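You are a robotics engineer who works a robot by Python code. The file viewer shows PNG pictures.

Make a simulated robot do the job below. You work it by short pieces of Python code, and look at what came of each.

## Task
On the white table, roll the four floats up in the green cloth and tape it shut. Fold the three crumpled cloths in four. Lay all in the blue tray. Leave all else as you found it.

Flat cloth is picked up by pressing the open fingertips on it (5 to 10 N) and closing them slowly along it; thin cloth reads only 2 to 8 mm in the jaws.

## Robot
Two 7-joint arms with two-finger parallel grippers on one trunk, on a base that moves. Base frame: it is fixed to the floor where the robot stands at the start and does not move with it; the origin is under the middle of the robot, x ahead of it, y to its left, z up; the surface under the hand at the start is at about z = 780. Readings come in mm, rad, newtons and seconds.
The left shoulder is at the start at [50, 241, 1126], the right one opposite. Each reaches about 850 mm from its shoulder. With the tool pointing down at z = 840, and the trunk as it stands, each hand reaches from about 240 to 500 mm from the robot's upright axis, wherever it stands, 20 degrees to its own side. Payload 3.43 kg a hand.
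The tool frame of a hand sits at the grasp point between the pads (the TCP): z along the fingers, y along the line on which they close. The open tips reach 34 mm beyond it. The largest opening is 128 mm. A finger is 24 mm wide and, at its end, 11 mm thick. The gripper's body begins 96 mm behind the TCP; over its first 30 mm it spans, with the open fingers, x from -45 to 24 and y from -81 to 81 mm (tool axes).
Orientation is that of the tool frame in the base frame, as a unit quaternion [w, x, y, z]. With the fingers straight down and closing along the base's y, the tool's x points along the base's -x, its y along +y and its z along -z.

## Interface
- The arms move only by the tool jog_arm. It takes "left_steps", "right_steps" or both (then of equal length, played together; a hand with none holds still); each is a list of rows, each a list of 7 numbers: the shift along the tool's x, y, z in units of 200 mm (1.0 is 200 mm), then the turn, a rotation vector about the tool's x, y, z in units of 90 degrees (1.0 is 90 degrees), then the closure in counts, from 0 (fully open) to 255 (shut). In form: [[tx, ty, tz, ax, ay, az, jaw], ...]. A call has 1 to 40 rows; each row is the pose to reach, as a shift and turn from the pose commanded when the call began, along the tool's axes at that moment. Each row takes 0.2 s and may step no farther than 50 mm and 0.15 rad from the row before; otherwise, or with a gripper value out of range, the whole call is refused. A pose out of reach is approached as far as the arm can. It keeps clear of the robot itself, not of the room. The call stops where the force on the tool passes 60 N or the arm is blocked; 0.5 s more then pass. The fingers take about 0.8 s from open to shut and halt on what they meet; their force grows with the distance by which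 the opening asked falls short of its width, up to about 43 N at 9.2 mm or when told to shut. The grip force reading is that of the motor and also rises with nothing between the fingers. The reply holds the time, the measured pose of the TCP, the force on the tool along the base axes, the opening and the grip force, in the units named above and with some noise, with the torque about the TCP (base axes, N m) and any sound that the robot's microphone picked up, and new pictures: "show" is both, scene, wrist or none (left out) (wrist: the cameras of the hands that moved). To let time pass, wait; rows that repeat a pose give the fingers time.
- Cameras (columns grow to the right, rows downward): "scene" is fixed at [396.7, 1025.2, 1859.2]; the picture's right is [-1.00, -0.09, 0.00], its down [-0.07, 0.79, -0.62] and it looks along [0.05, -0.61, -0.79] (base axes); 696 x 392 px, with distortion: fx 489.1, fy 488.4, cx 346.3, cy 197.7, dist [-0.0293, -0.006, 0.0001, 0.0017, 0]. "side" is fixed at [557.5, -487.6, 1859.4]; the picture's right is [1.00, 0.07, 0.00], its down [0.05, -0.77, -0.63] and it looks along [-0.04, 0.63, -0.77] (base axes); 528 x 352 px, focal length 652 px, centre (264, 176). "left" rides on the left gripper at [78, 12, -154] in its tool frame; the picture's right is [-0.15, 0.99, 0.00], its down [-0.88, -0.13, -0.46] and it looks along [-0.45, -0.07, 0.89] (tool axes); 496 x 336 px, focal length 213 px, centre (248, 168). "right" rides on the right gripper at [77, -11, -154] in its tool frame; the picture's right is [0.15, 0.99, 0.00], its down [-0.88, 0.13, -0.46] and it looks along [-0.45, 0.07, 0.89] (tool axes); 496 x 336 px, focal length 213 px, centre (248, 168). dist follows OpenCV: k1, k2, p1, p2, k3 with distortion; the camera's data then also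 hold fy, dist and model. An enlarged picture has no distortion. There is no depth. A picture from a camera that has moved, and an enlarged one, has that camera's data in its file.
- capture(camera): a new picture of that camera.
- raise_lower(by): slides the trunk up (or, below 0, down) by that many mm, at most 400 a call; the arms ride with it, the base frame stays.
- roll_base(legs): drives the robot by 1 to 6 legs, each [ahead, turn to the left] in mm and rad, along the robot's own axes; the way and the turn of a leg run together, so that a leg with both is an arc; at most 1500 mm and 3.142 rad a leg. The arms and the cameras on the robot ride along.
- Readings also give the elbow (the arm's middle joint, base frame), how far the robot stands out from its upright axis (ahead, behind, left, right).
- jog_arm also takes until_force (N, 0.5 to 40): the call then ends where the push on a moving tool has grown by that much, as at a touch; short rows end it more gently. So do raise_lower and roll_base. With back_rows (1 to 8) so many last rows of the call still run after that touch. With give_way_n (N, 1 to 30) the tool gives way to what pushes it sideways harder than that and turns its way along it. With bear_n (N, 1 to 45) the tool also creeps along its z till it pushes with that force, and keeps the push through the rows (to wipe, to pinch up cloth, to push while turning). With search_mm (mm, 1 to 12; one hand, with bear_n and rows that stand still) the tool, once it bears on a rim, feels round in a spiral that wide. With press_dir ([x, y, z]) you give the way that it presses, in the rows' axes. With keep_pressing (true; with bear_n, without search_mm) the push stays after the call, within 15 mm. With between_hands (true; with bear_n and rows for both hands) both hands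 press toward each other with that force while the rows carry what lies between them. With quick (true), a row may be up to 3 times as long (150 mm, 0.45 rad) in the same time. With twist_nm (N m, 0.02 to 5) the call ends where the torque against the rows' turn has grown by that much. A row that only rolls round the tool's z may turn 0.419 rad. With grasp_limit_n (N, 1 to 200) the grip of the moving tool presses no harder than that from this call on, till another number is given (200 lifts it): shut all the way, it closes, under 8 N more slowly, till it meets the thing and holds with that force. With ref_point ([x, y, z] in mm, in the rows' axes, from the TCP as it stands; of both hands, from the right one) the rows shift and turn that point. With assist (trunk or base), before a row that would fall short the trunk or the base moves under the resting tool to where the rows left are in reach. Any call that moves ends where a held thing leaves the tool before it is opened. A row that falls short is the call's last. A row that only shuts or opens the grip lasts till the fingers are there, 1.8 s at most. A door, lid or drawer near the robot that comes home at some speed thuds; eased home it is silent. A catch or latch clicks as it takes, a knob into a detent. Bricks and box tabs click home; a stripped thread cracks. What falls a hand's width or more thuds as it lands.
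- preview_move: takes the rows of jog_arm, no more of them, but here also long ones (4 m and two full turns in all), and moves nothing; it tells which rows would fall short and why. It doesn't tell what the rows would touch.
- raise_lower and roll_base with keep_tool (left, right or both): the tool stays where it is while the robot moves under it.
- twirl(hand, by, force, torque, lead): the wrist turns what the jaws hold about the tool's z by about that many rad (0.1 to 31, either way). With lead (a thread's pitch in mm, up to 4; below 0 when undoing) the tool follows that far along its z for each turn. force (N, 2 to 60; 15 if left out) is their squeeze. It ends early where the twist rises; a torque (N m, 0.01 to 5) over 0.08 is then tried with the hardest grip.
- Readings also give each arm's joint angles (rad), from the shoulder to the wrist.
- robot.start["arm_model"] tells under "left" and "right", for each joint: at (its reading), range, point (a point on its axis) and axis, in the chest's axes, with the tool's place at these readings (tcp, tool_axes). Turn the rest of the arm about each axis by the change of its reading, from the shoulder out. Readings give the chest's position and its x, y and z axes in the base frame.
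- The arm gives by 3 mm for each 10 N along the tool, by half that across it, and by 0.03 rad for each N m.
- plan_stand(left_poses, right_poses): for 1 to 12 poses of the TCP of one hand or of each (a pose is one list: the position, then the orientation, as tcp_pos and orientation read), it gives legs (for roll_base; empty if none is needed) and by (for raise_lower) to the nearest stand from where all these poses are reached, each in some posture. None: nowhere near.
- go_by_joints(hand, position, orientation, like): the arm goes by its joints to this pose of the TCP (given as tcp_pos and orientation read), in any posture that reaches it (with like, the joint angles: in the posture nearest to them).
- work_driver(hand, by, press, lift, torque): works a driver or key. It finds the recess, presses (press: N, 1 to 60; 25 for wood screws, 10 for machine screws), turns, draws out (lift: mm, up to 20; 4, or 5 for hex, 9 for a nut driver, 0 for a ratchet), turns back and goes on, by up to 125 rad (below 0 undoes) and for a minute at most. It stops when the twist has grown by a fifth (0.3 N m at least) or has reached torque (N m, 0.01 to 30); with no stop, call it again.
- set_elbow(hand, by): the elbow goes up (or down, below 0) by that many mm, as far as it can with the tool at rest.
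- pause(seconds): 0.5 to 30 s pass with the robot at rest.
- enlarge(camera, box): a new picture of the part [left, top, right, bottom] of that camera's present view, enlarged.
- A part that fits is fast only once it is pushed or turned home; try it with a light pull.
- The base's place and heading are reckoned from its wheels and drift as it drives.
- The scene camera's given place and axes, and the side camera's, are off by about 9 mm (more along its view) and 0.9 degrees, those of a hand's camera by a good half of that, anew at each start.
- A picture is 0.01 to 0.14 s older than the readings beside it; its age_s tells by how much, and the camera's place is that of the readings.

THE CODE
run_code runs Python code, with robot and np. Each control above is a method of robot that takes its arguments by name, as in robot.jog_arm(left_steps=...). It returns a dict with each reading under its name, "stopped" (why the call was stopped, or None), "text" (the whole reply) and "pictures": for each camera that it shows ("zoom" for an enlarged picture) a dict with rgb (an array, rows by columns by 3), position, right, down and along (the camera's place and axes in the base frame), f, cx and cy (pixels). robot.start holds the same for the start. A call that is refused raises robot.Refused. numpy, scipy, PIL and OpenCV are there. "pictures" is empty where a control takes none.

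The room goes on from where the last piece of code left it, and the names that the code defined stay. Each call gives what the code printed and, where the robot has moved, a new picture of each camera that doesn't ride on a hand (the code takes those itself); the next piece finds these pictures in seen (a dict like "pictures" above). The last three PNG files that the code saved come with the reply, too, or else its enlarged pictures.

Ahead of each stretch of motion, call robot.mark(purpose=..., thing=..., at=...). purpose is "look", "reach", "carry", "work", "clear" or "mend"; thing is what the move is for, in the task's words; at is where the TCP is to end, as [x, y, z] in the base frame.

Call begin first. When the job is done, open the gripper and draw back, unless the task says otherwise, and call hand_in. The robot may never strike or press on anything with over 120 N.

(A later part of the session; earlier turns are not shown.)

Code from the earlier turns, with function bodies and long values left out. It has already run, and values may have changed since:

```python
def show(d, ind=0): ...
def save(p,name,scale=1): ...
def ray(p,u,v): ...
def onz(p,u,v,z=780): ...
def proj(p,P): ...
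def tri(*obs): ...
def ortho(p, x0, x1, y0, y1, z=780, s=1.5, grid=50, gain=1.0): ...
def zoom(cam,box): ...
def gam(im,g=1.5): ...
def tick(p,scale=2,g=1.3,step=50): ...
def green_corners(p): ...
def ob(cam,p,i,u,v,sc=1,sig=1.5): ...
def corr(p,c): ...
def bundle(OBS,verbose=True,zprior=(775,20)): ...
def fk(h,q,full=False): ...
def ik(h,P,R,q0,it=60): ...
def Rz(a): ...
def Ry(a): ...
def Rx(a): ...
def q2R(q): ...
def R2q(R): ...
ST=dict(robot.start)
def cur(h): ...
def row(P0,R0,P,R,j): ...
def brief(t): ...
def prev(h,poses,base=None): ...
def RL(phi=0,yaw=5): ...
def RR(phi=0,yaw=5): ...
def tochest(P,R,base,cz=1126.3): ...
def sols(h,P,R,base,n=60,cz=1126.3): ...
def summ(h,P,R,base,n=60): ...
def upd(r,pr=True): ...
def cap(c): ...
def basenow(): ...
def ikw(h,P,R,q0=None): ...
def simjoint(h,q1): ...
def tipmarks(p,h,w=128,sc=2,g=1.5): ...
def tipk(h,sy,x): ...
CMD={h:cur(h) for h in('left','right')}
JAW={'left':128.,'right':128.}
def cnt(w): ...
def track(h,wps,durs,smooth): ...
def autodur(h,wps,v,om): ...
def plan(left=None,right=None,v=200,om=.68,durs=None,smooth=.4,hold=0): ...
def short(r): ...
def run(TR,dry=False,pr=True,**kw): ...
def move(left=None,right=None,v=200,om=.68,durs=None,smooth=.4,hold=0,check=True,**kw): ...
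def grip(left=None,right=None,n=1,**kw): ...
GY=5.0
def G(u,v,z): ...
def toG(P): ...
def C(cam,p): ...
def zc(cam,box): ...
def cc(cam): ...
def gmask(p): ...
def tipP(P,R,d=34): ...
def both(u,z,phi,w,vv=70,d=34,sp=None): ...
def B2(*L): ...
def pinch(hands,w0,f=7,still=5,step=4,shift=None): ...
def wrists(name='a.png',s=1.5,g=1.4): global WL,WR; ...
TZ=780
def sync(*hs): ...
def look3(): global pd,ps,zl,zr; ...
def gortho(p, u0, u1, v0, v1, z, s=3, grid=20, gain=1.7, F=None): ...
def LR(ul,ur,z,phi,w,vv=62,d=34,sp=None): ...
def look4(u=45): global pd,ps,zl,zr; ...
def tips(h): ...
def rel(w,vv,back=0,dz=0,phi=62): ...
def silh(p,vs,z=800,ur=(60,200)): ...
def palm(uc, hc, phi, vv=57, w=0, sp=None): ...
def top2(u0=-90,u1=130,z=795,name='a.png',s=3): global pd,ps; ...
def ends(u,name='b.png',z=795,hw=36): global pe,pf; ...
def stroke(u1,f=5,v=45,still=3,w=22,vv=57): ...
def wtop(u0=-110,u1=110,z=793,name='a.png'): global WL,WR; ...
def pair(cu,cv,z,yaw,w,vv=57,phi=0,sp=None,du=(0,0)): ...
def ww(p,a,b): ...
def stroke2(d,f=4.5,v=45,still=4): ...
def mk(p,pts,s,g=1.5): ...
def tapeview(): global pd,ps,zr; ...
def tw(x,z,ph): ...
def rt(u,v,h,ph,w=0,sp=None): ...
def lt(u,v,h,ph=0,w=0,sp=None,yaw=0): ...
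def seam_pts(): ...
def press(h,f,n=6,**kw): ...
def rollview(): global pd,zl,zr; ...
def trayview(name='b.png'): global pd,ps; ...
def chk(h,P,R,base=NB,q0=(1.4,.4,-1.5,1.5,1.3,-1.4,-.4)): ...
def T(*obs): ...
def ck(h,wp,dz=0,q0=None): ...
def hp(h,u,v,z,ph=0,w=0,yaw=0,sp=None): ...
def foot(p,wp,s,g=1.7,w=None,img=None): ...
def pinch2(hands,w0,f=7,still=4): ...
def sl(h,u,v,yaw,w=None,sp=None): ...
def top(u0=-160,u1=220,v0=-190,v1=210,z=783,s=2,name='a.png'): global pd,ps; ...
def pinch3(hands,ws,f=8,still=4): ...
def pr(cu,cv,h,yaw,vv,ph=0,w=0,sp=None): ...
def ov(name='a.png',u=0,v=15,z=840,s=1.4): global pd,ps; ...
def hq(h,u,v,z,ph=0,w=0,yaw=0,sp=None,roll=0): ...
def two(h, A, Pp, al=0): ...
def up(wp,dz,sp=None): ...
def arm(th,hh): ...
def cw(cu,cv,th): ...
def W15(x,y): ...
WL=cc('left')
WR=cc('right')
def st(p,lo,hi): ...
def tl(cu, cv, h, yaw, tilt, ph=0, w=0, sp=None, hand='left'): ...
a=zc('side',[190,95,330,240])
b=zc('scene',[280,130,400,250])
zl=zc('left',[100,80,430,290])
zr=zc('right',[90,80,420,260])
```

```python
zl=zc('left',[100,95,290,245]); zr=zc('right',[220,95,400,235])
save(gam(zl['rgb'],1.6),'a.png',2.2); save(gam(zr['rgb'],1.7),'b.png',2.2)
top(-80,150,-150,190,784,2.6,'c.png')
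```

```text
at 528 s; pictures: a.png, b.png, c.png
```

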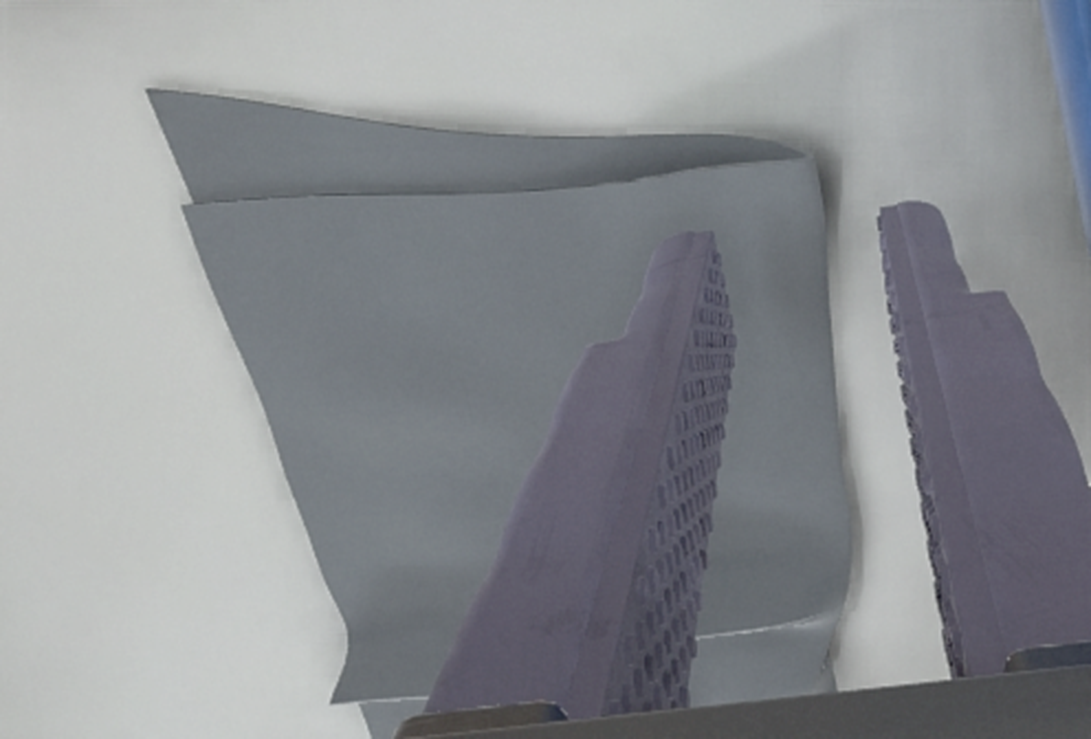

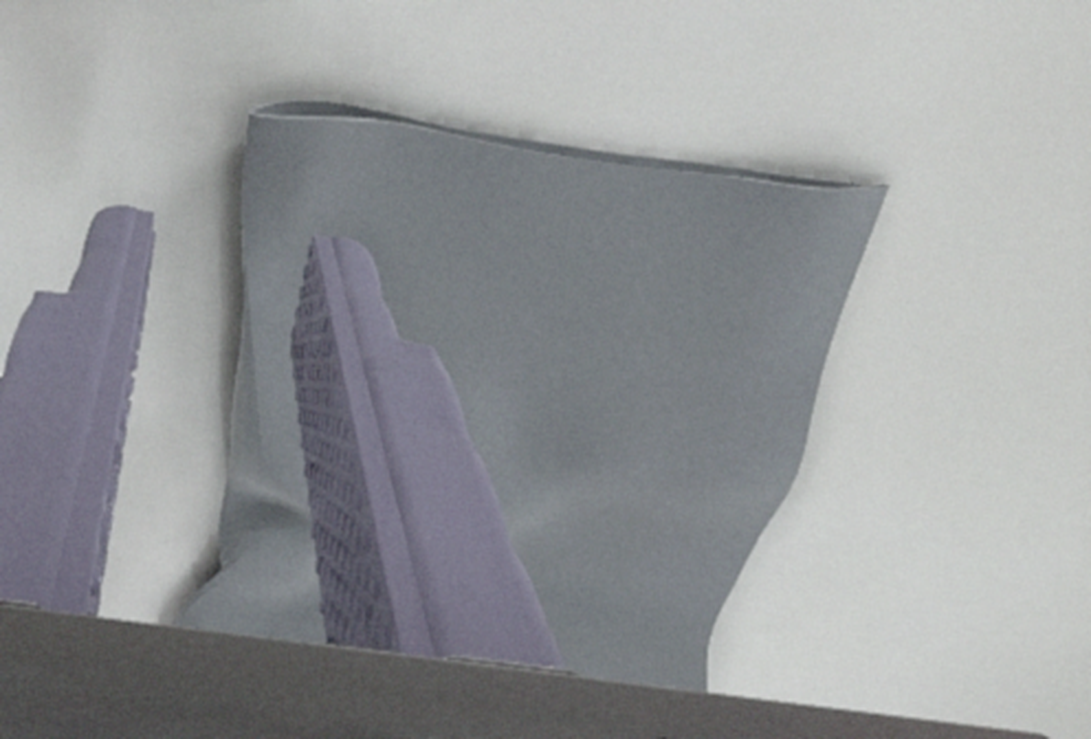

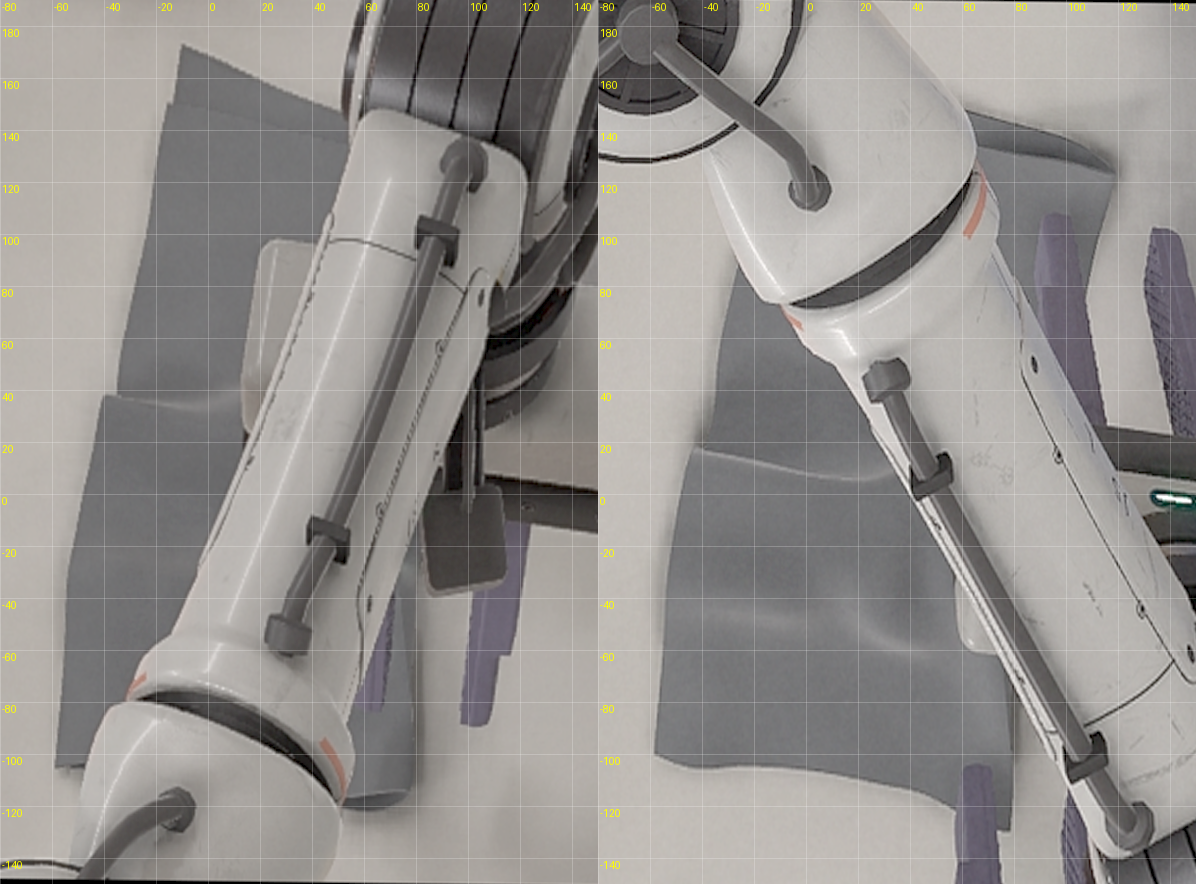

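```python
robot.mark(purpose="mend",thing="grey cloth",at=[float(x) for x in G(92,4,TZ+36)])
move(left=[hq('left',111,115,16,0,26,-11,60),hq('left',111,115,4,0,26,-11,35)],right=[hq('right',73,-107,18,0,26,-3,60),hq('right',73,-107,4,0,26,-3,35)])
pinch3(['left','right'],[15,0],f=6,still=3)
print(tips('left'),tips('right'))
zl=zc('left',[110,85,310,245]); zr=zc('right',[200,85,400,245])
save(np.concatenate([gam(zl['rgb'],1.6),gam(zr['rgb'],1.7)],1),'a.png',1.6)
```

```text
t=529.5 stopped=None
 left [569.6, 374.2, 817.5] err=[ 0.3  0.2 -0.5] F=[0.9, -0.6, 3.8] w=26.0 g=0.0 q=[1.41, 0.48, -1.54, 1.56, 1.44, -1.52, -0.7]
 right [550.0, 149.1, 818.5] err=[-0.8 -0.4  0.5] F=[0.0, -0.4, 1.6] w=28.0 g=0.1 q=[1.42, 0.54, -1.57, 1.74, 1.43, -1.51, -0.29]
 left joints allow a turn about the tool's z of: [2.269, -3.665]
 right joints allow a turn about the tool's z of: [3.316, -2.618]
t=532.4 stopped=None
 left [570.4, 373.4, 817.8] err=[0. 0. 0.] F=[0.2, -1.8, 5.1] w=2.2 g=43.1 q=[1.41, 0.48, -1.54, 1.55, 1.43, -1.52, -0.7]
 right [549.9, 149.4, 817.1] err=[0. 0. 0.] F=[0.7, -0.9, 6.2] w=2.5 g=42.9 q=[1.42, 0.53, -1.57, 1.74, 1.42, -1.51, -0.29]
 left_mean force: [0.82, -0.36, 5.42]
 right_mean force: [-0.3, -0.87, 5.41]
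 left joints allow a turn about the tool's z of: [2.269, -3.665]
 right joints allow a turn about the tool's z of: [3.316, -2.618]
[111.96 114.37 783.8 ] [  72.32 -106.83  783.1 ]
at 532 s; pictures: scene, side, a.png
```

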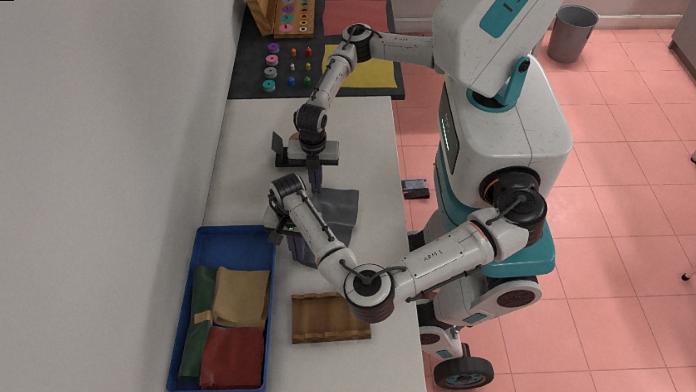

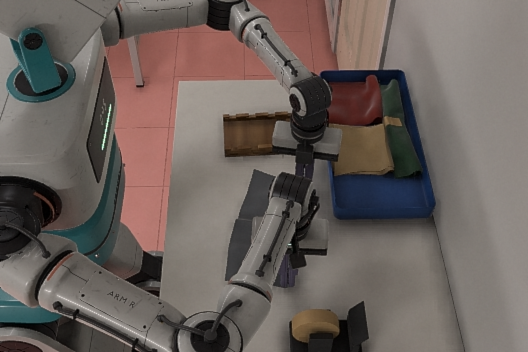

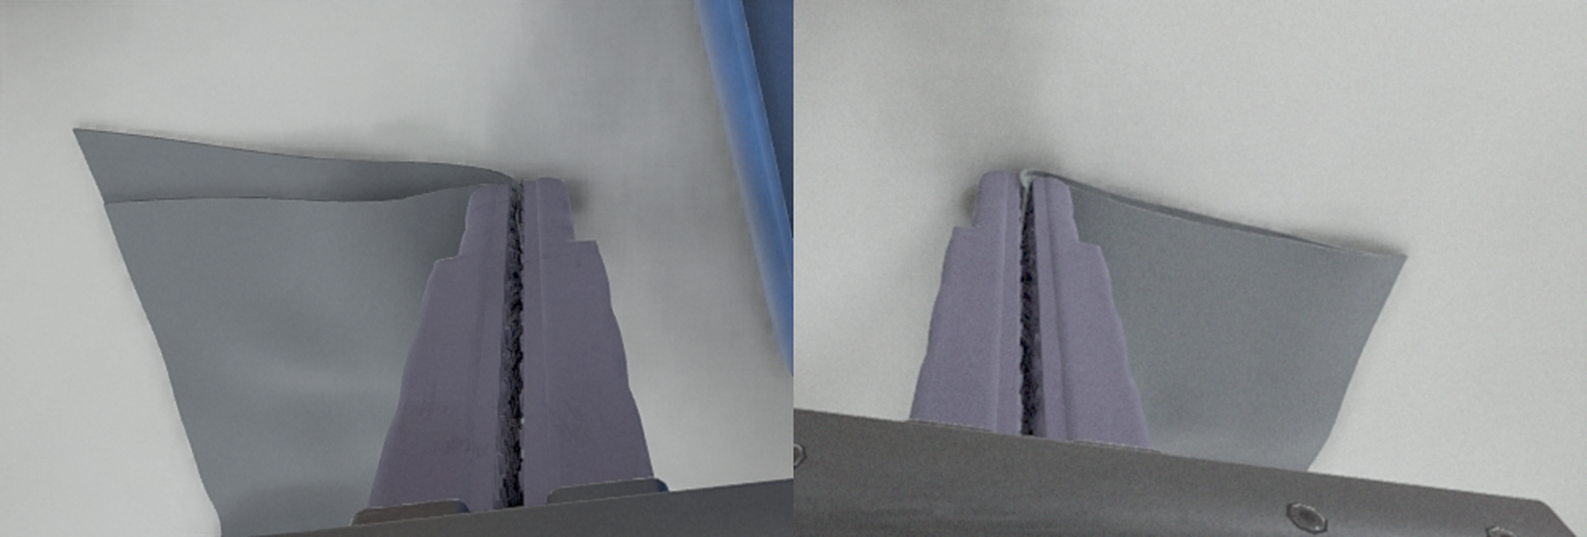

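```python
robot.mark(purpose="mend",thing="grey cloth",at=[float(x) for x in G(-70,10,TZ+176)])
move(left=[hq('left',104,118,26,0,0,-9,60)]+[p[0] for p in (pr(55,7,82,-4,123,0,0,130),pr(-10,9,130,0,126,0,0,140),pr(-70,10,146,0,126.6,-2,0,110))],
     right=[hq('right',70,-110,26,0,0,-3,60)]+[p[1] for p in (pr(55,7,82,-4,123,0,0,130),pr(-10,9,130,0,126,0,0,140),pr(-70,10,146,0,126.6,-2,0,110))])
sync()
print(tips('left'),tips('right'))
ov('a.png',-60,10,850)
zl=zc('left',[150,70,350,260]); zr=zc('right',[150,70,350,260])
save(np.concatenate([gam(zl['rgb'],1.6),gam(zr['rgb'],1.7)],1),'b.png',1.6)
```

```text
t=535.3 stopped=None
 left [387.3, 380.3, 958.9] err=[-1.   0.5 -1.1] F=[1.5, -2.3, 1.3] w=2.2 g=42.8 q=[1.62, 0.73, -1.32, 2.26, 1.81, -1.76, -0.02]
 right [409.9, 128.7, 959.4] err=[-0.4  1.1 -0.6] F=[-0.1, 4.8, 0.5] w=2.5 g=43.1 q=[1.64, 0.64, -1.35, 2.24, 1.81, -1.74, 0.07]
 left joints allow a turn about the tool's z of: [2.967, -3.142]
 right joints allow a turn about the tool's z of: [2.967, -3.142]
[-70.9  137.04 924.92] [ -70.26 -115.43  925.42]
at 536 s; pictures: scene, side, a.png, b.png
```

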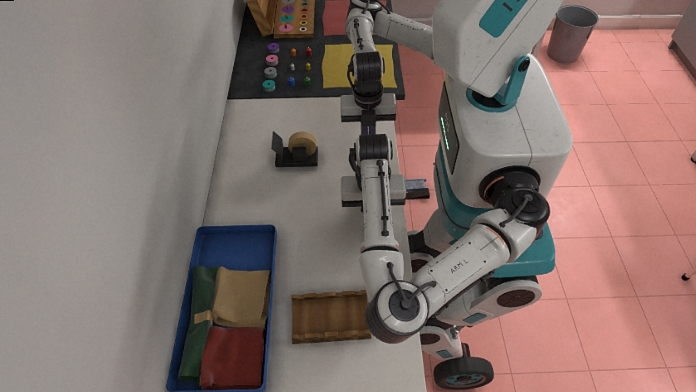

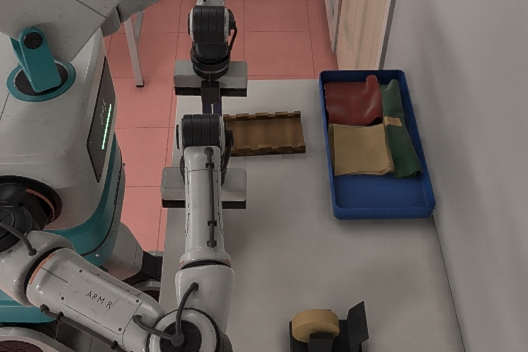

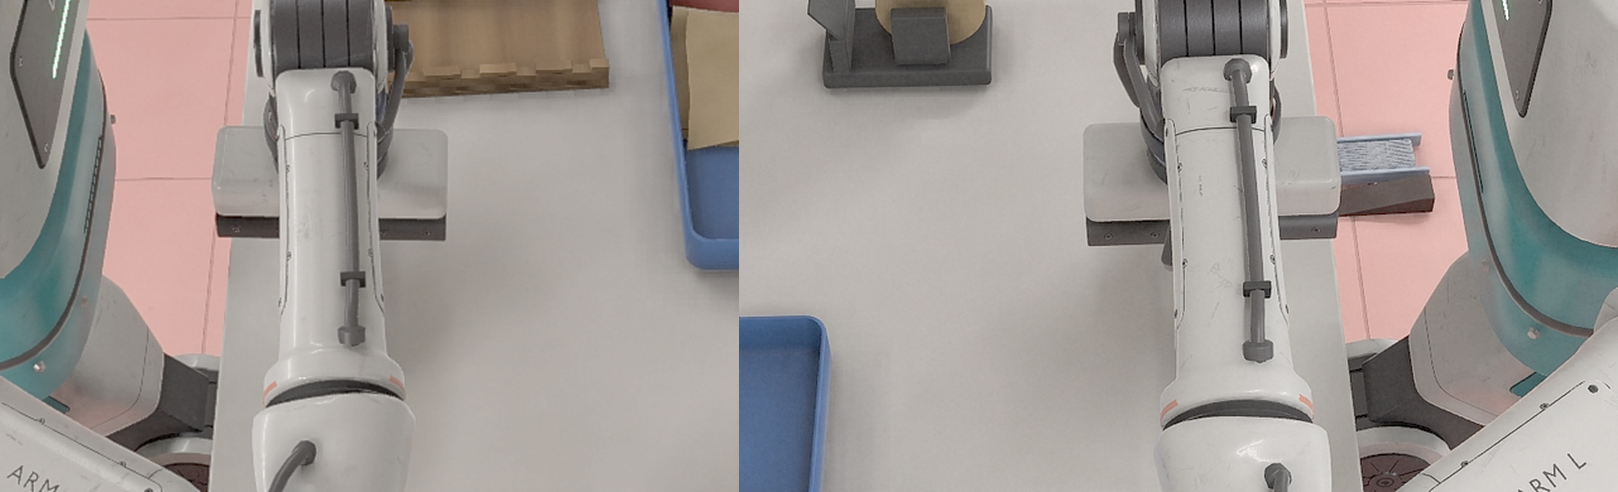

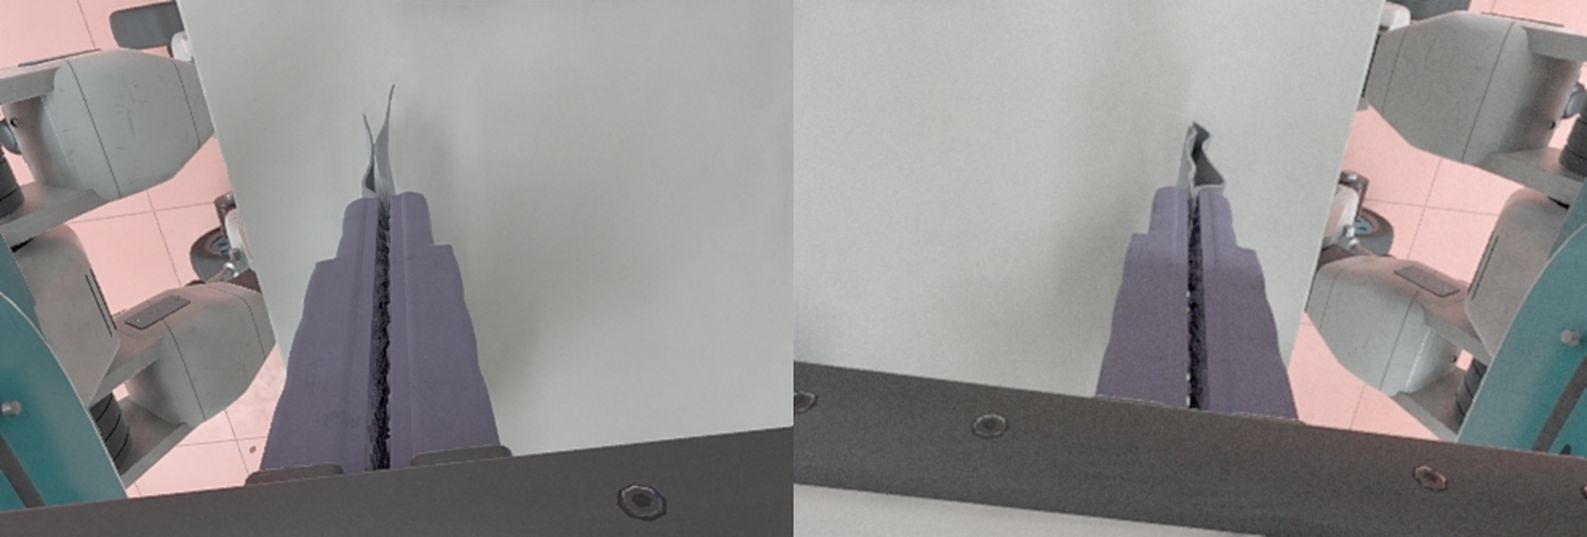

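```python
vv=126.3
robot.mark(purpose="work",thing="grey cloth",at=[float(x) for x in G(84,10,TZ+45)])
r=move(**B2(pr(-54,10,131,0,vv,-4,0,80),pr(-30,10,118,0,vv,-8,0,100),pr(14,10,87,0,vv,-14,0,130),pr(60,10,37,0,vv,-22,0,130),pr(84,10,11,0,vv,-28,0,90)))
print(tips('left'),tips('right'))
top()
zl=zc('left',[130,100,290,260]); zr=zc('right',[215,100,375,260])
save(np.concatenate([gam(zl['rgb'],1.3),gam(zr['rgb'],1.3)],1),'c.png',1.5)
```

```text
t=539.2 stopped=None
 left [556.3, 393.7, 821.5] err=[-0.1 -0.5  0.5] F=[2.1, -3.0, 1.4] w=2.2 g=42.8 q=[1.39, 0.29, -1.52, 0.98, 1.74, -1.85, -0.86]
 right [577.7, 142.7, 821.0] err=[-0.8  0.1 -0. ] F=[0.4, 4.7, 1.0] w=2.5 g=42.7 q=[1.39, 0.26, -1.52, 0.98, 1.76, -1.83, -0.8]
 left joints allow a turn about the tool's z of: [2.094, -3.84]
 right joints allow a turn about the tool's z of: [3.84, -2.094]
[ 83.59 135.8  791.6 ] [  83.18 -115.95  791.03]
at 539 s; pictures: scene, side, a.png, c.png
```

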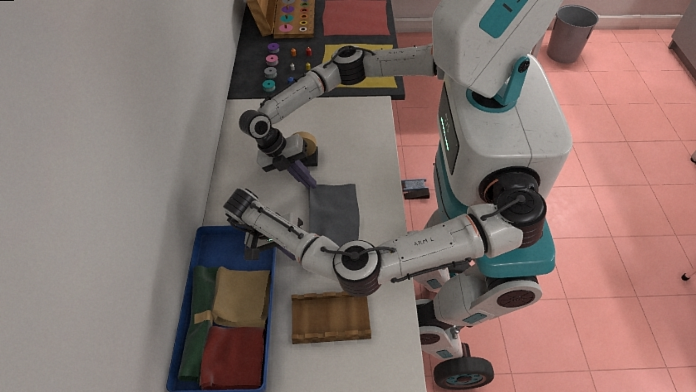

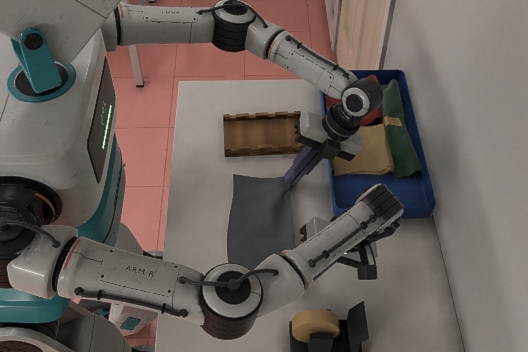

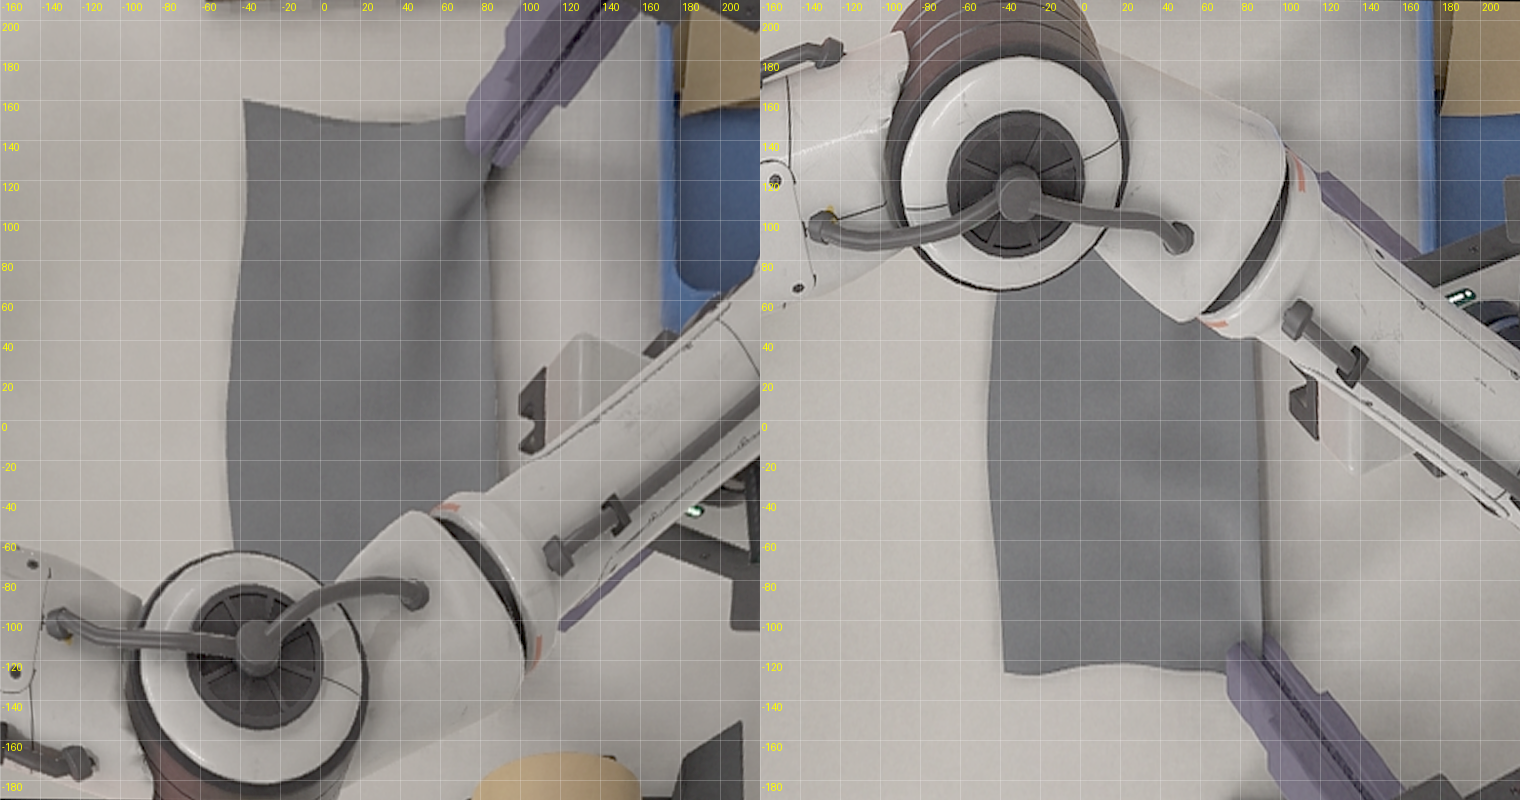

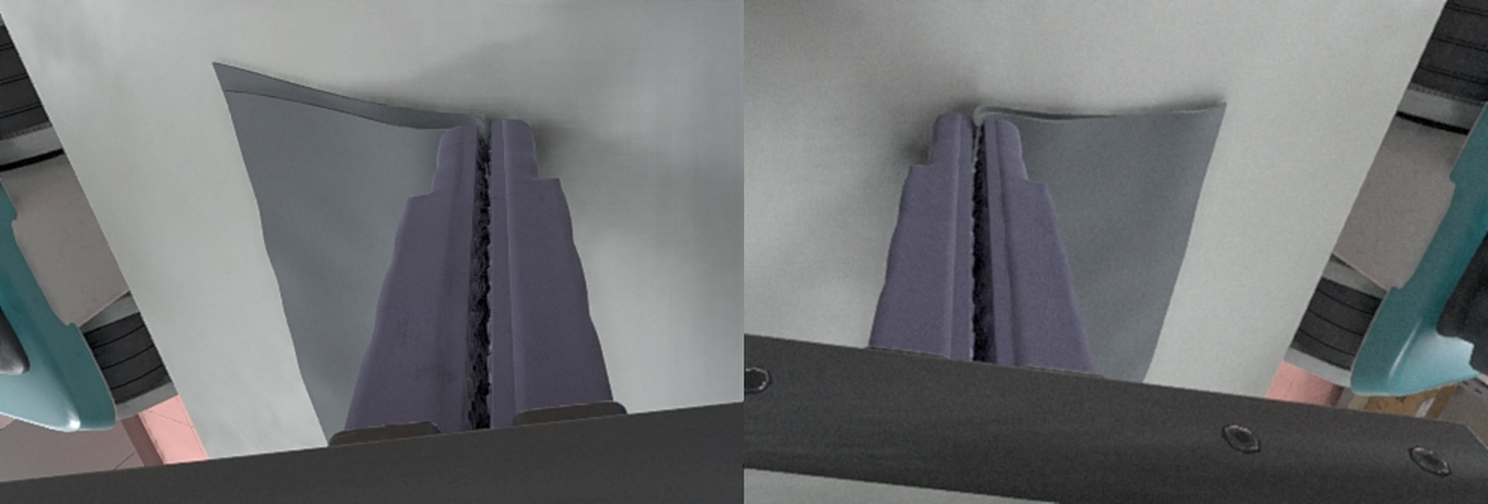

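```python
robot.mark(purpose="clear",thing="grey cloth",at=[float(x) for x in G(114,10,TZ+74)])
move(**B2(pr(86,10,13,0,vv,-28,16,30)),smooth=.2,hold=1)
move(**B2(pr(102,10,11,0,vv,-16,20,60),pr(113,10,5,0,vv,-3,22,50),pr(114,10,4,0,vv,0,22,20),pr(113,10,40,0,125,0,26,110)))
wrists('b.png')
A1=gortho(WL,-80,130,60,180,783,3); A2=gortho(WR,-80,130,-160,-40,783,3)
save(np.concatenate([A1,A2],0),'c.png')
robot.mark(purpose="reach",thing="grey cloth",at=[float(x) for x in G(29,21,TZ+80)])
move(**B2(pr(88,11,60,-25,105,0,40),pr(54,14,60,-60,76,0,54),pr(29,21,44,-90,55,0,60)),om=.72)
zl=zc('left',[100,80,430,290]); zr=zc('right',[90,80,420,260])
save(np.concatenate([gortho(zr,-90,130,-160,180,783,3),gortho(zl,-90,130,-160,180,783,3)],1),'a.png')
save(np.concatenate([gam(zl['rgb'],1.5),gam(zr['rgb'],1.5)],1),'b.png',1.6)
print(tips('left'),tips('right'))
```

```text
t=539.9 stopped=None
 left [558.2, 395.7, 822.1] err=[-0.2  1.3 -0.9] F=[0.9, -0.5, 0.3] w=16.2 g=0.0 q=[1.39, 0.28, -1.52, 0.96, 1.74, -1.86, -0.86]
 right [580.3, 141.0, 821.8] err=[-0.1 -1.7 -1.2] F=[0.4, 1.1, -0.1] w=16.5 g=0.1 q=[1.39, 0.25, -1.52, 0.97, 1.75, -1.84, -0.81]
 left joints allow a turn about the tool's z of: [2.094, -3.84]
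 right joints allow a turn about the tool's z of: [3.84, -2.094]
t=541.9 stopped=None
 left [569.3, 395.2, 852.5] err=[-0.2  1.1 -1.5] F=[0.9, 1.1, 0.1] w=26.2 g=0.0 q=[1.47, 0.55, -1.52, 1.59, 1.49, -1.58, -0.53]
 right [591.7, 143.8, 853.1] err=[ 0.4 -1.2 -0.9] F=[0.4, 0.7, -0.8] w=26.5 g=0.1 q=[1.49, 0.5, -1.54, 1.58, 1.5, -1.57, -0.48]
 left joints allow a turn about the tool's z of: [2.443, -3.491]
 right joints allow a turn about the tool's z of: [3.491, -2.443]
t=545.0 stopped=None
 left [550.3, 279.1, 856.6] err=[-0.3  1.1 -1.4] F=[1.6, 1.7, 0.1] w=59.5 g=0.0 q=[1.5, 0.26, -1.56, 1.53, 1.5, -1.56, -1.88]
 right [440.9, 267.2, 856.6] err=[-0.1 -1.2 -1.4] F=[-0.1, 1.2, 0.9] w=60.0 g=0.0 q=[1.45, 0.18, -1.54, 1.84, 1.46, -1.62, 1.67]
 left joints allow a turn about the tool's z of: [1.047, -2.793]
 right joints allow a turn about the tool's z of: [1.396, -2.618]
[ 83.76  22.37 822.6 ] [-26.28  19.58 822.6 ]
at 545 s; pictures: scene, side, c.png, a.png, b.png
```

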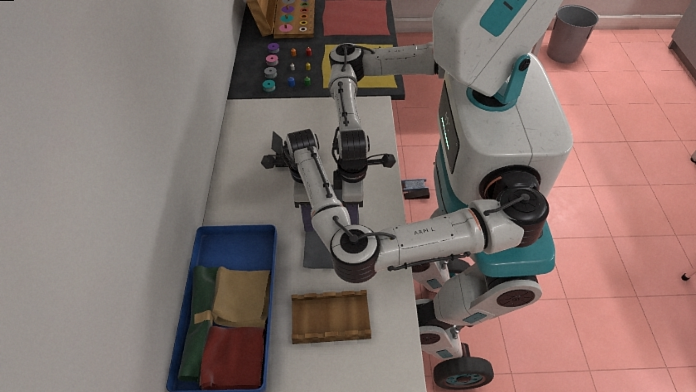

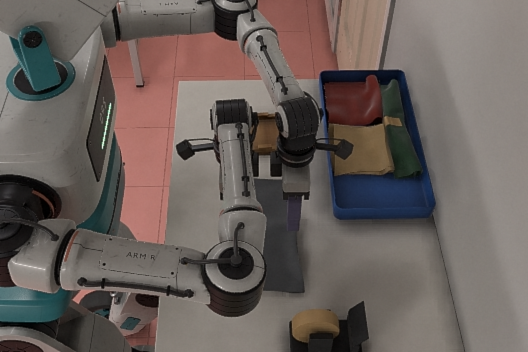

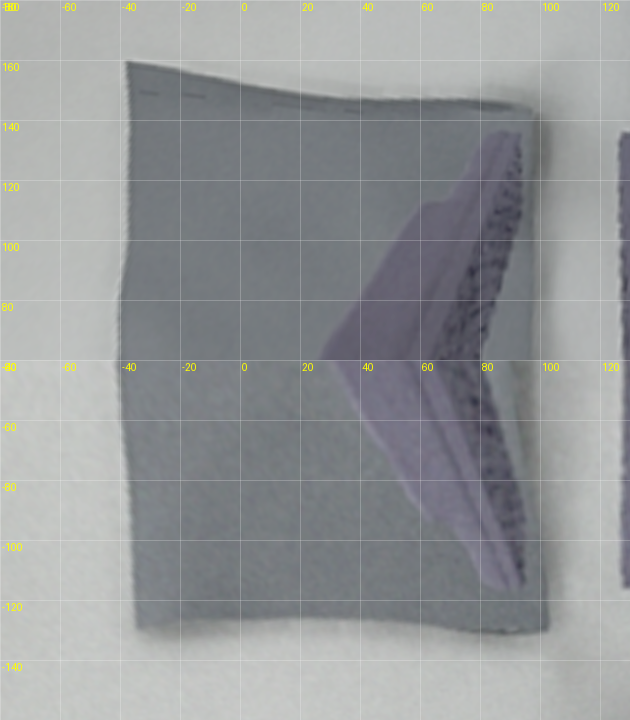

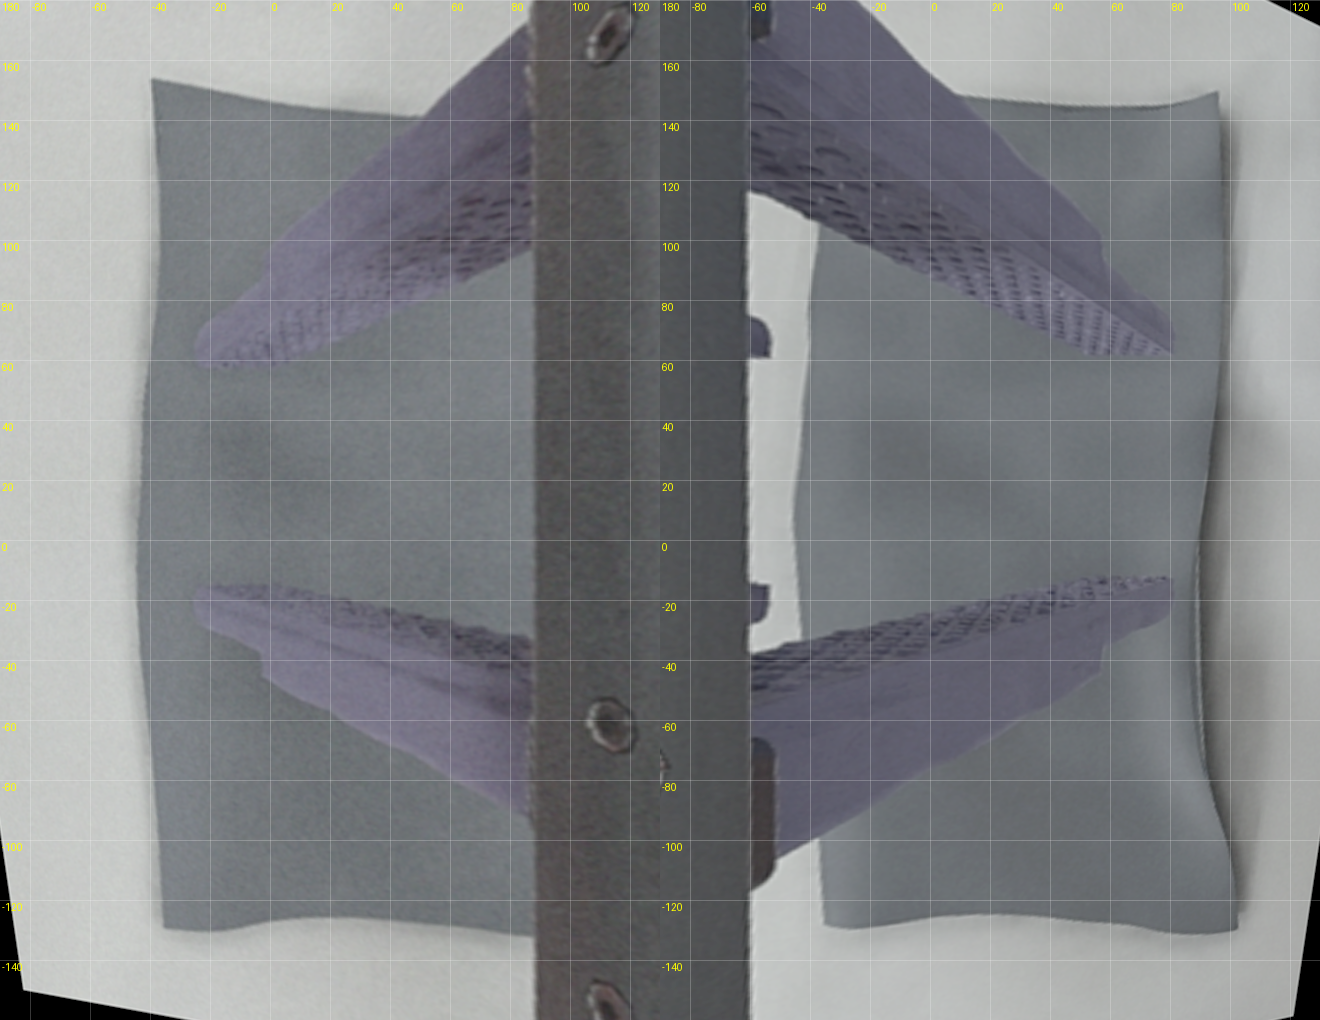

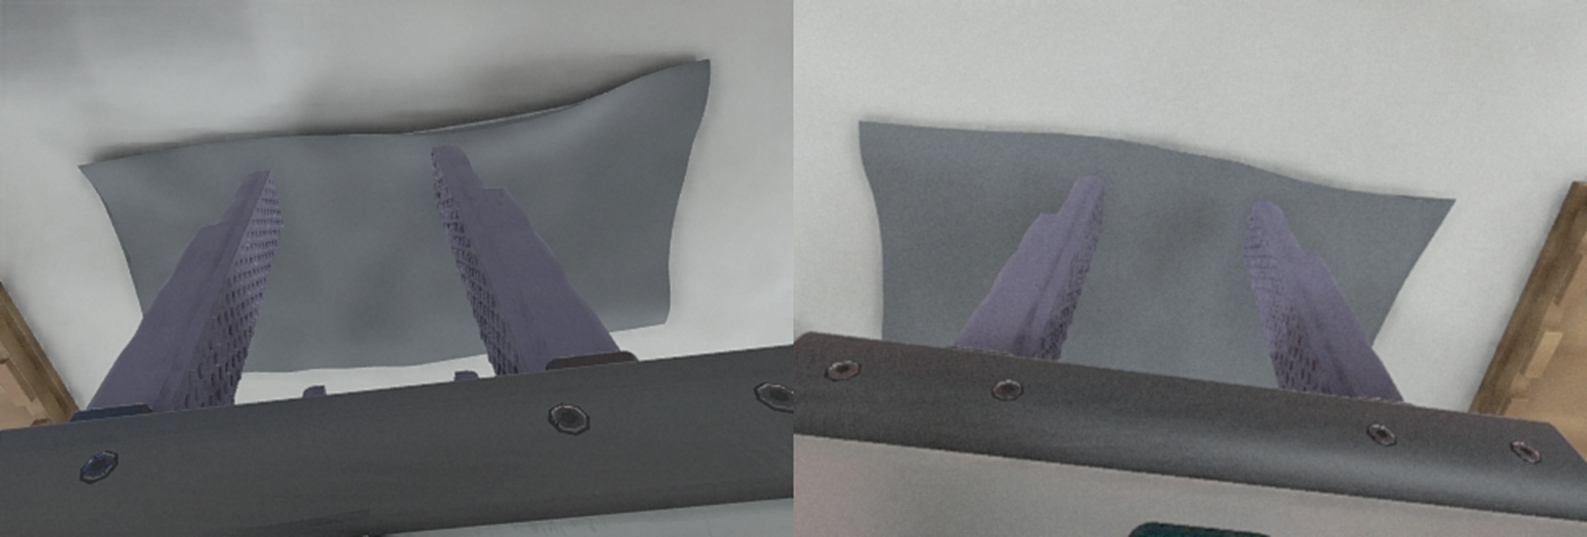

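```python
robot.mark(purpose="reach",thing="grey cloth",at=[float(x) for x in G(28,19,TZ+36)])
move(**B2(pr(28,19,20,-90,51.5,0,54,80),pr(28,19,6,-90,51.5,0,54,40)))
print([k for k in ST.keys()] if isinstance(ST,dict) else type(ST))
r0=dict(ST)
robot.mark(purpose="work",thing="grey cloth",at=[float(x) for x in G(28,19,TZ+34)])
r=run({h:[(*CMD[h],JAW[h])]*4 for h in ('left','right')},bear_n=9.5)
print(r['text'])
for h in ('left','right'):
    P,R=cur(h); print(h,tips(h),np.round(Rz(-GY)@R,4))
```

```text
t=546.5 stopped=None
 left [546.2, 276.9, 818.4] err=[-0.1  1.3 -1.6] F=[0.7, 1.5, 2.0] w=54.5 g=0.0 q=[1.44, 0.25, -1.6, 1.53, 1.44, -1.51, -1.87]
 right [444.0, 265.2, 818.6] err=[ 0.3 -1.4 -1.4] F=[-0.8, 0.2, 2.6] w=53.8 g=0.1 q=[1.39, 0.19, -1.6, 1.82, 1.38, -1.57, 1.65]
 left joints allow a turn about the tool's z of: [1.047, -2.793]
 right joints allow a turn about the tool's z of: [1.396, -2.443]
['stopped', 'text', 'time_s', 'left_tcp_pos', 'left_orientation', 'left_wrist_force', 'left_wrist_torque', 'left_width', 'left_grasp_force', 'left_joint angles', 'left_elbow', 'right_tcp_pos', 'right_orientation', 'right_wrist_force', 'right_wrist_torque', 'right_width', 'right_grasp_force', 'right_joint angles', 'right_elbow', 'trunk travel left (down, up)', 'robot x, y, heading', 'stands out', 'chest position', 'chest axes', 'pictures', 'arm_model', "left joints allow a turn about the tool's z of", 'left_mean force', 'right_mean force', "right joints allow a turn about the tool's z of", 'stopped in row 1 (left hand)', 'left_still pressing with', 'stopped in row 8 (left hand)']
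t=547.5 stopped=None
 left [546.4, 276.5, 815.9] err=[0. 0. 0.] F=[0.6, 3.4, 8.8] w=54.2 g=0.0 q=[1.43, 0.25, -1.6, 1.52, 1.44, -1.5, -1.88]
 right [443.8, 265.4, 816.9] err=[0. 0. 0.] F=[-1.1, -2.3, 10.9] w=53.8 g=0.0 q=[1.38, 0.19, -1.6, 1.82, 1.38, -1.56, 1.64]
 left_mean force: [0.97, 2.5, 5.04]
 right_mean force: [-1.15, -0.95, 5.69]
 left joints allow a turn about the tool's z of: [1.047, -2.793]
 right joints allow a turn about the tool's z of: [1.571, -2.443]
time_s: 547.5
left_tcp_pos: [546.4, 276.5, 815.9]
left_orientation: [-0.001, 0.999, 0.043, 0.0]
left_wrist_force: [0.6, 3.4, 8.8]
left_mean force: [0.97, 2.5, 5.04]
left_wrist_torque: [-0.42, 0.37, 0.07]
left_width: 54.2
left_grasp_force: 0.0
left_joint angles: [1.428, 0.253, -1.6, 1.524, 1.435, -1.503, -1.878]
left_elbow: [415.0, 545.0, 1075.0]
right_tcp_pos: [443.8, 265.4, 816.9]
right_orientation: [0.0, -0.043, 0.999, -0.003]
right_wrist_force: [-1.1, -2.3, 10.9]
right_mean force: [-1.15, -0.95, 5.69]
right_wrist_torque: [0.05, -0.25, 0.15]
right_width: 53.8
right_grasp_force: 0.0
right_joint angles: [1.382, 0.192, -1.597, 1.819, 1.377, -1.56, 1.644]
right_elbow: [473.0, -33.0, 1061.0]
left joints allow a turn about the tool's z of: [1.047, -2.793]
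right joints allow a turn about the tool's z of: [1.571, -2.443]
trunk travel left (down, up): [-288.0, 113.0]
robot x, y, heading: [94.2, 211.0, 0.096]
stands out: [560.0, 280.0, 360.0, 330.0]
chest position: [93.1, 211.9, 1119.4]
chest axes: [[0.9951, 0.0986, 0.0012], [-0.0986, 0.9951, 0.0], [-0.0012, -0.0002, 1.0]]
left [ 79.71  19.98 781.9 ] [[ 1. -0.  0.]
 [-0. -1.  0.]
 [ 0. -0. -1.]]
right [-23.48  17.59 782.9 ] [[-1.    0.   -0.  ]
 [ 0.    1.   -0.01]
 [ 0.   -0.01 -1.  ]]
at 548 s; pictures: scene, side
```

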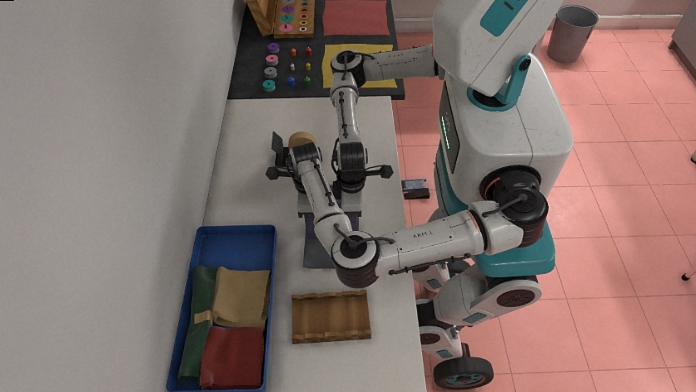

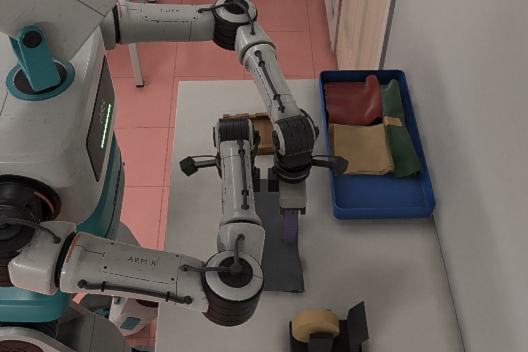

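```python
pinch3(['left','right'],[43,32,21,10,0],f=9,still=0)
print(tips('left'),tips('right'))
zl=zc('left',[100,80,430,290]); zr=zc('right',[90,80,420,260])
save(np.concatenate([gortho(zr,-90,130,-160,180,783,3),gortho(zl,-90,130,-160,180,783,3)],1),'a.png')
save(np.concatenate([gam(zl['rgb'],1.5),gam(zr['rgb'],1.5)],1),'b.png',1.6)
```

```text
t=555.3 stopped=None
 left [546.1, 276.1, 816.3] err=[0. 0. 0.] F=[0.7, -0.5, 9.1] w=2.0 g=43.3 q=[1.43, 0.26, -1.6, 1.53, 1.44, -1.5, -1.87]
 right [444.4, 265.4, 817.2] err=[0. 0. 0.] F=[1.5, 0.5, 8.2] w=4.8 g=27.8 q=[1.38, 0.19, -1.6, 1.82, 1.38, -1.56, 1.64]
 left_mean force: [0.71, -0.12, 9.04]
 right_mean force: [-0.1, 1.0, 9.06]
 left joints allow a turn about the tool's z of: [1.047, -2.793]
 right joints allow a turn about the tool's z of: [1.396, -2.443]
[ 79.3   19.48 782.3 ] [-22.88  17.61 783.2 ]
at 555 s; pictures: scene, side, a.png, b.png
```

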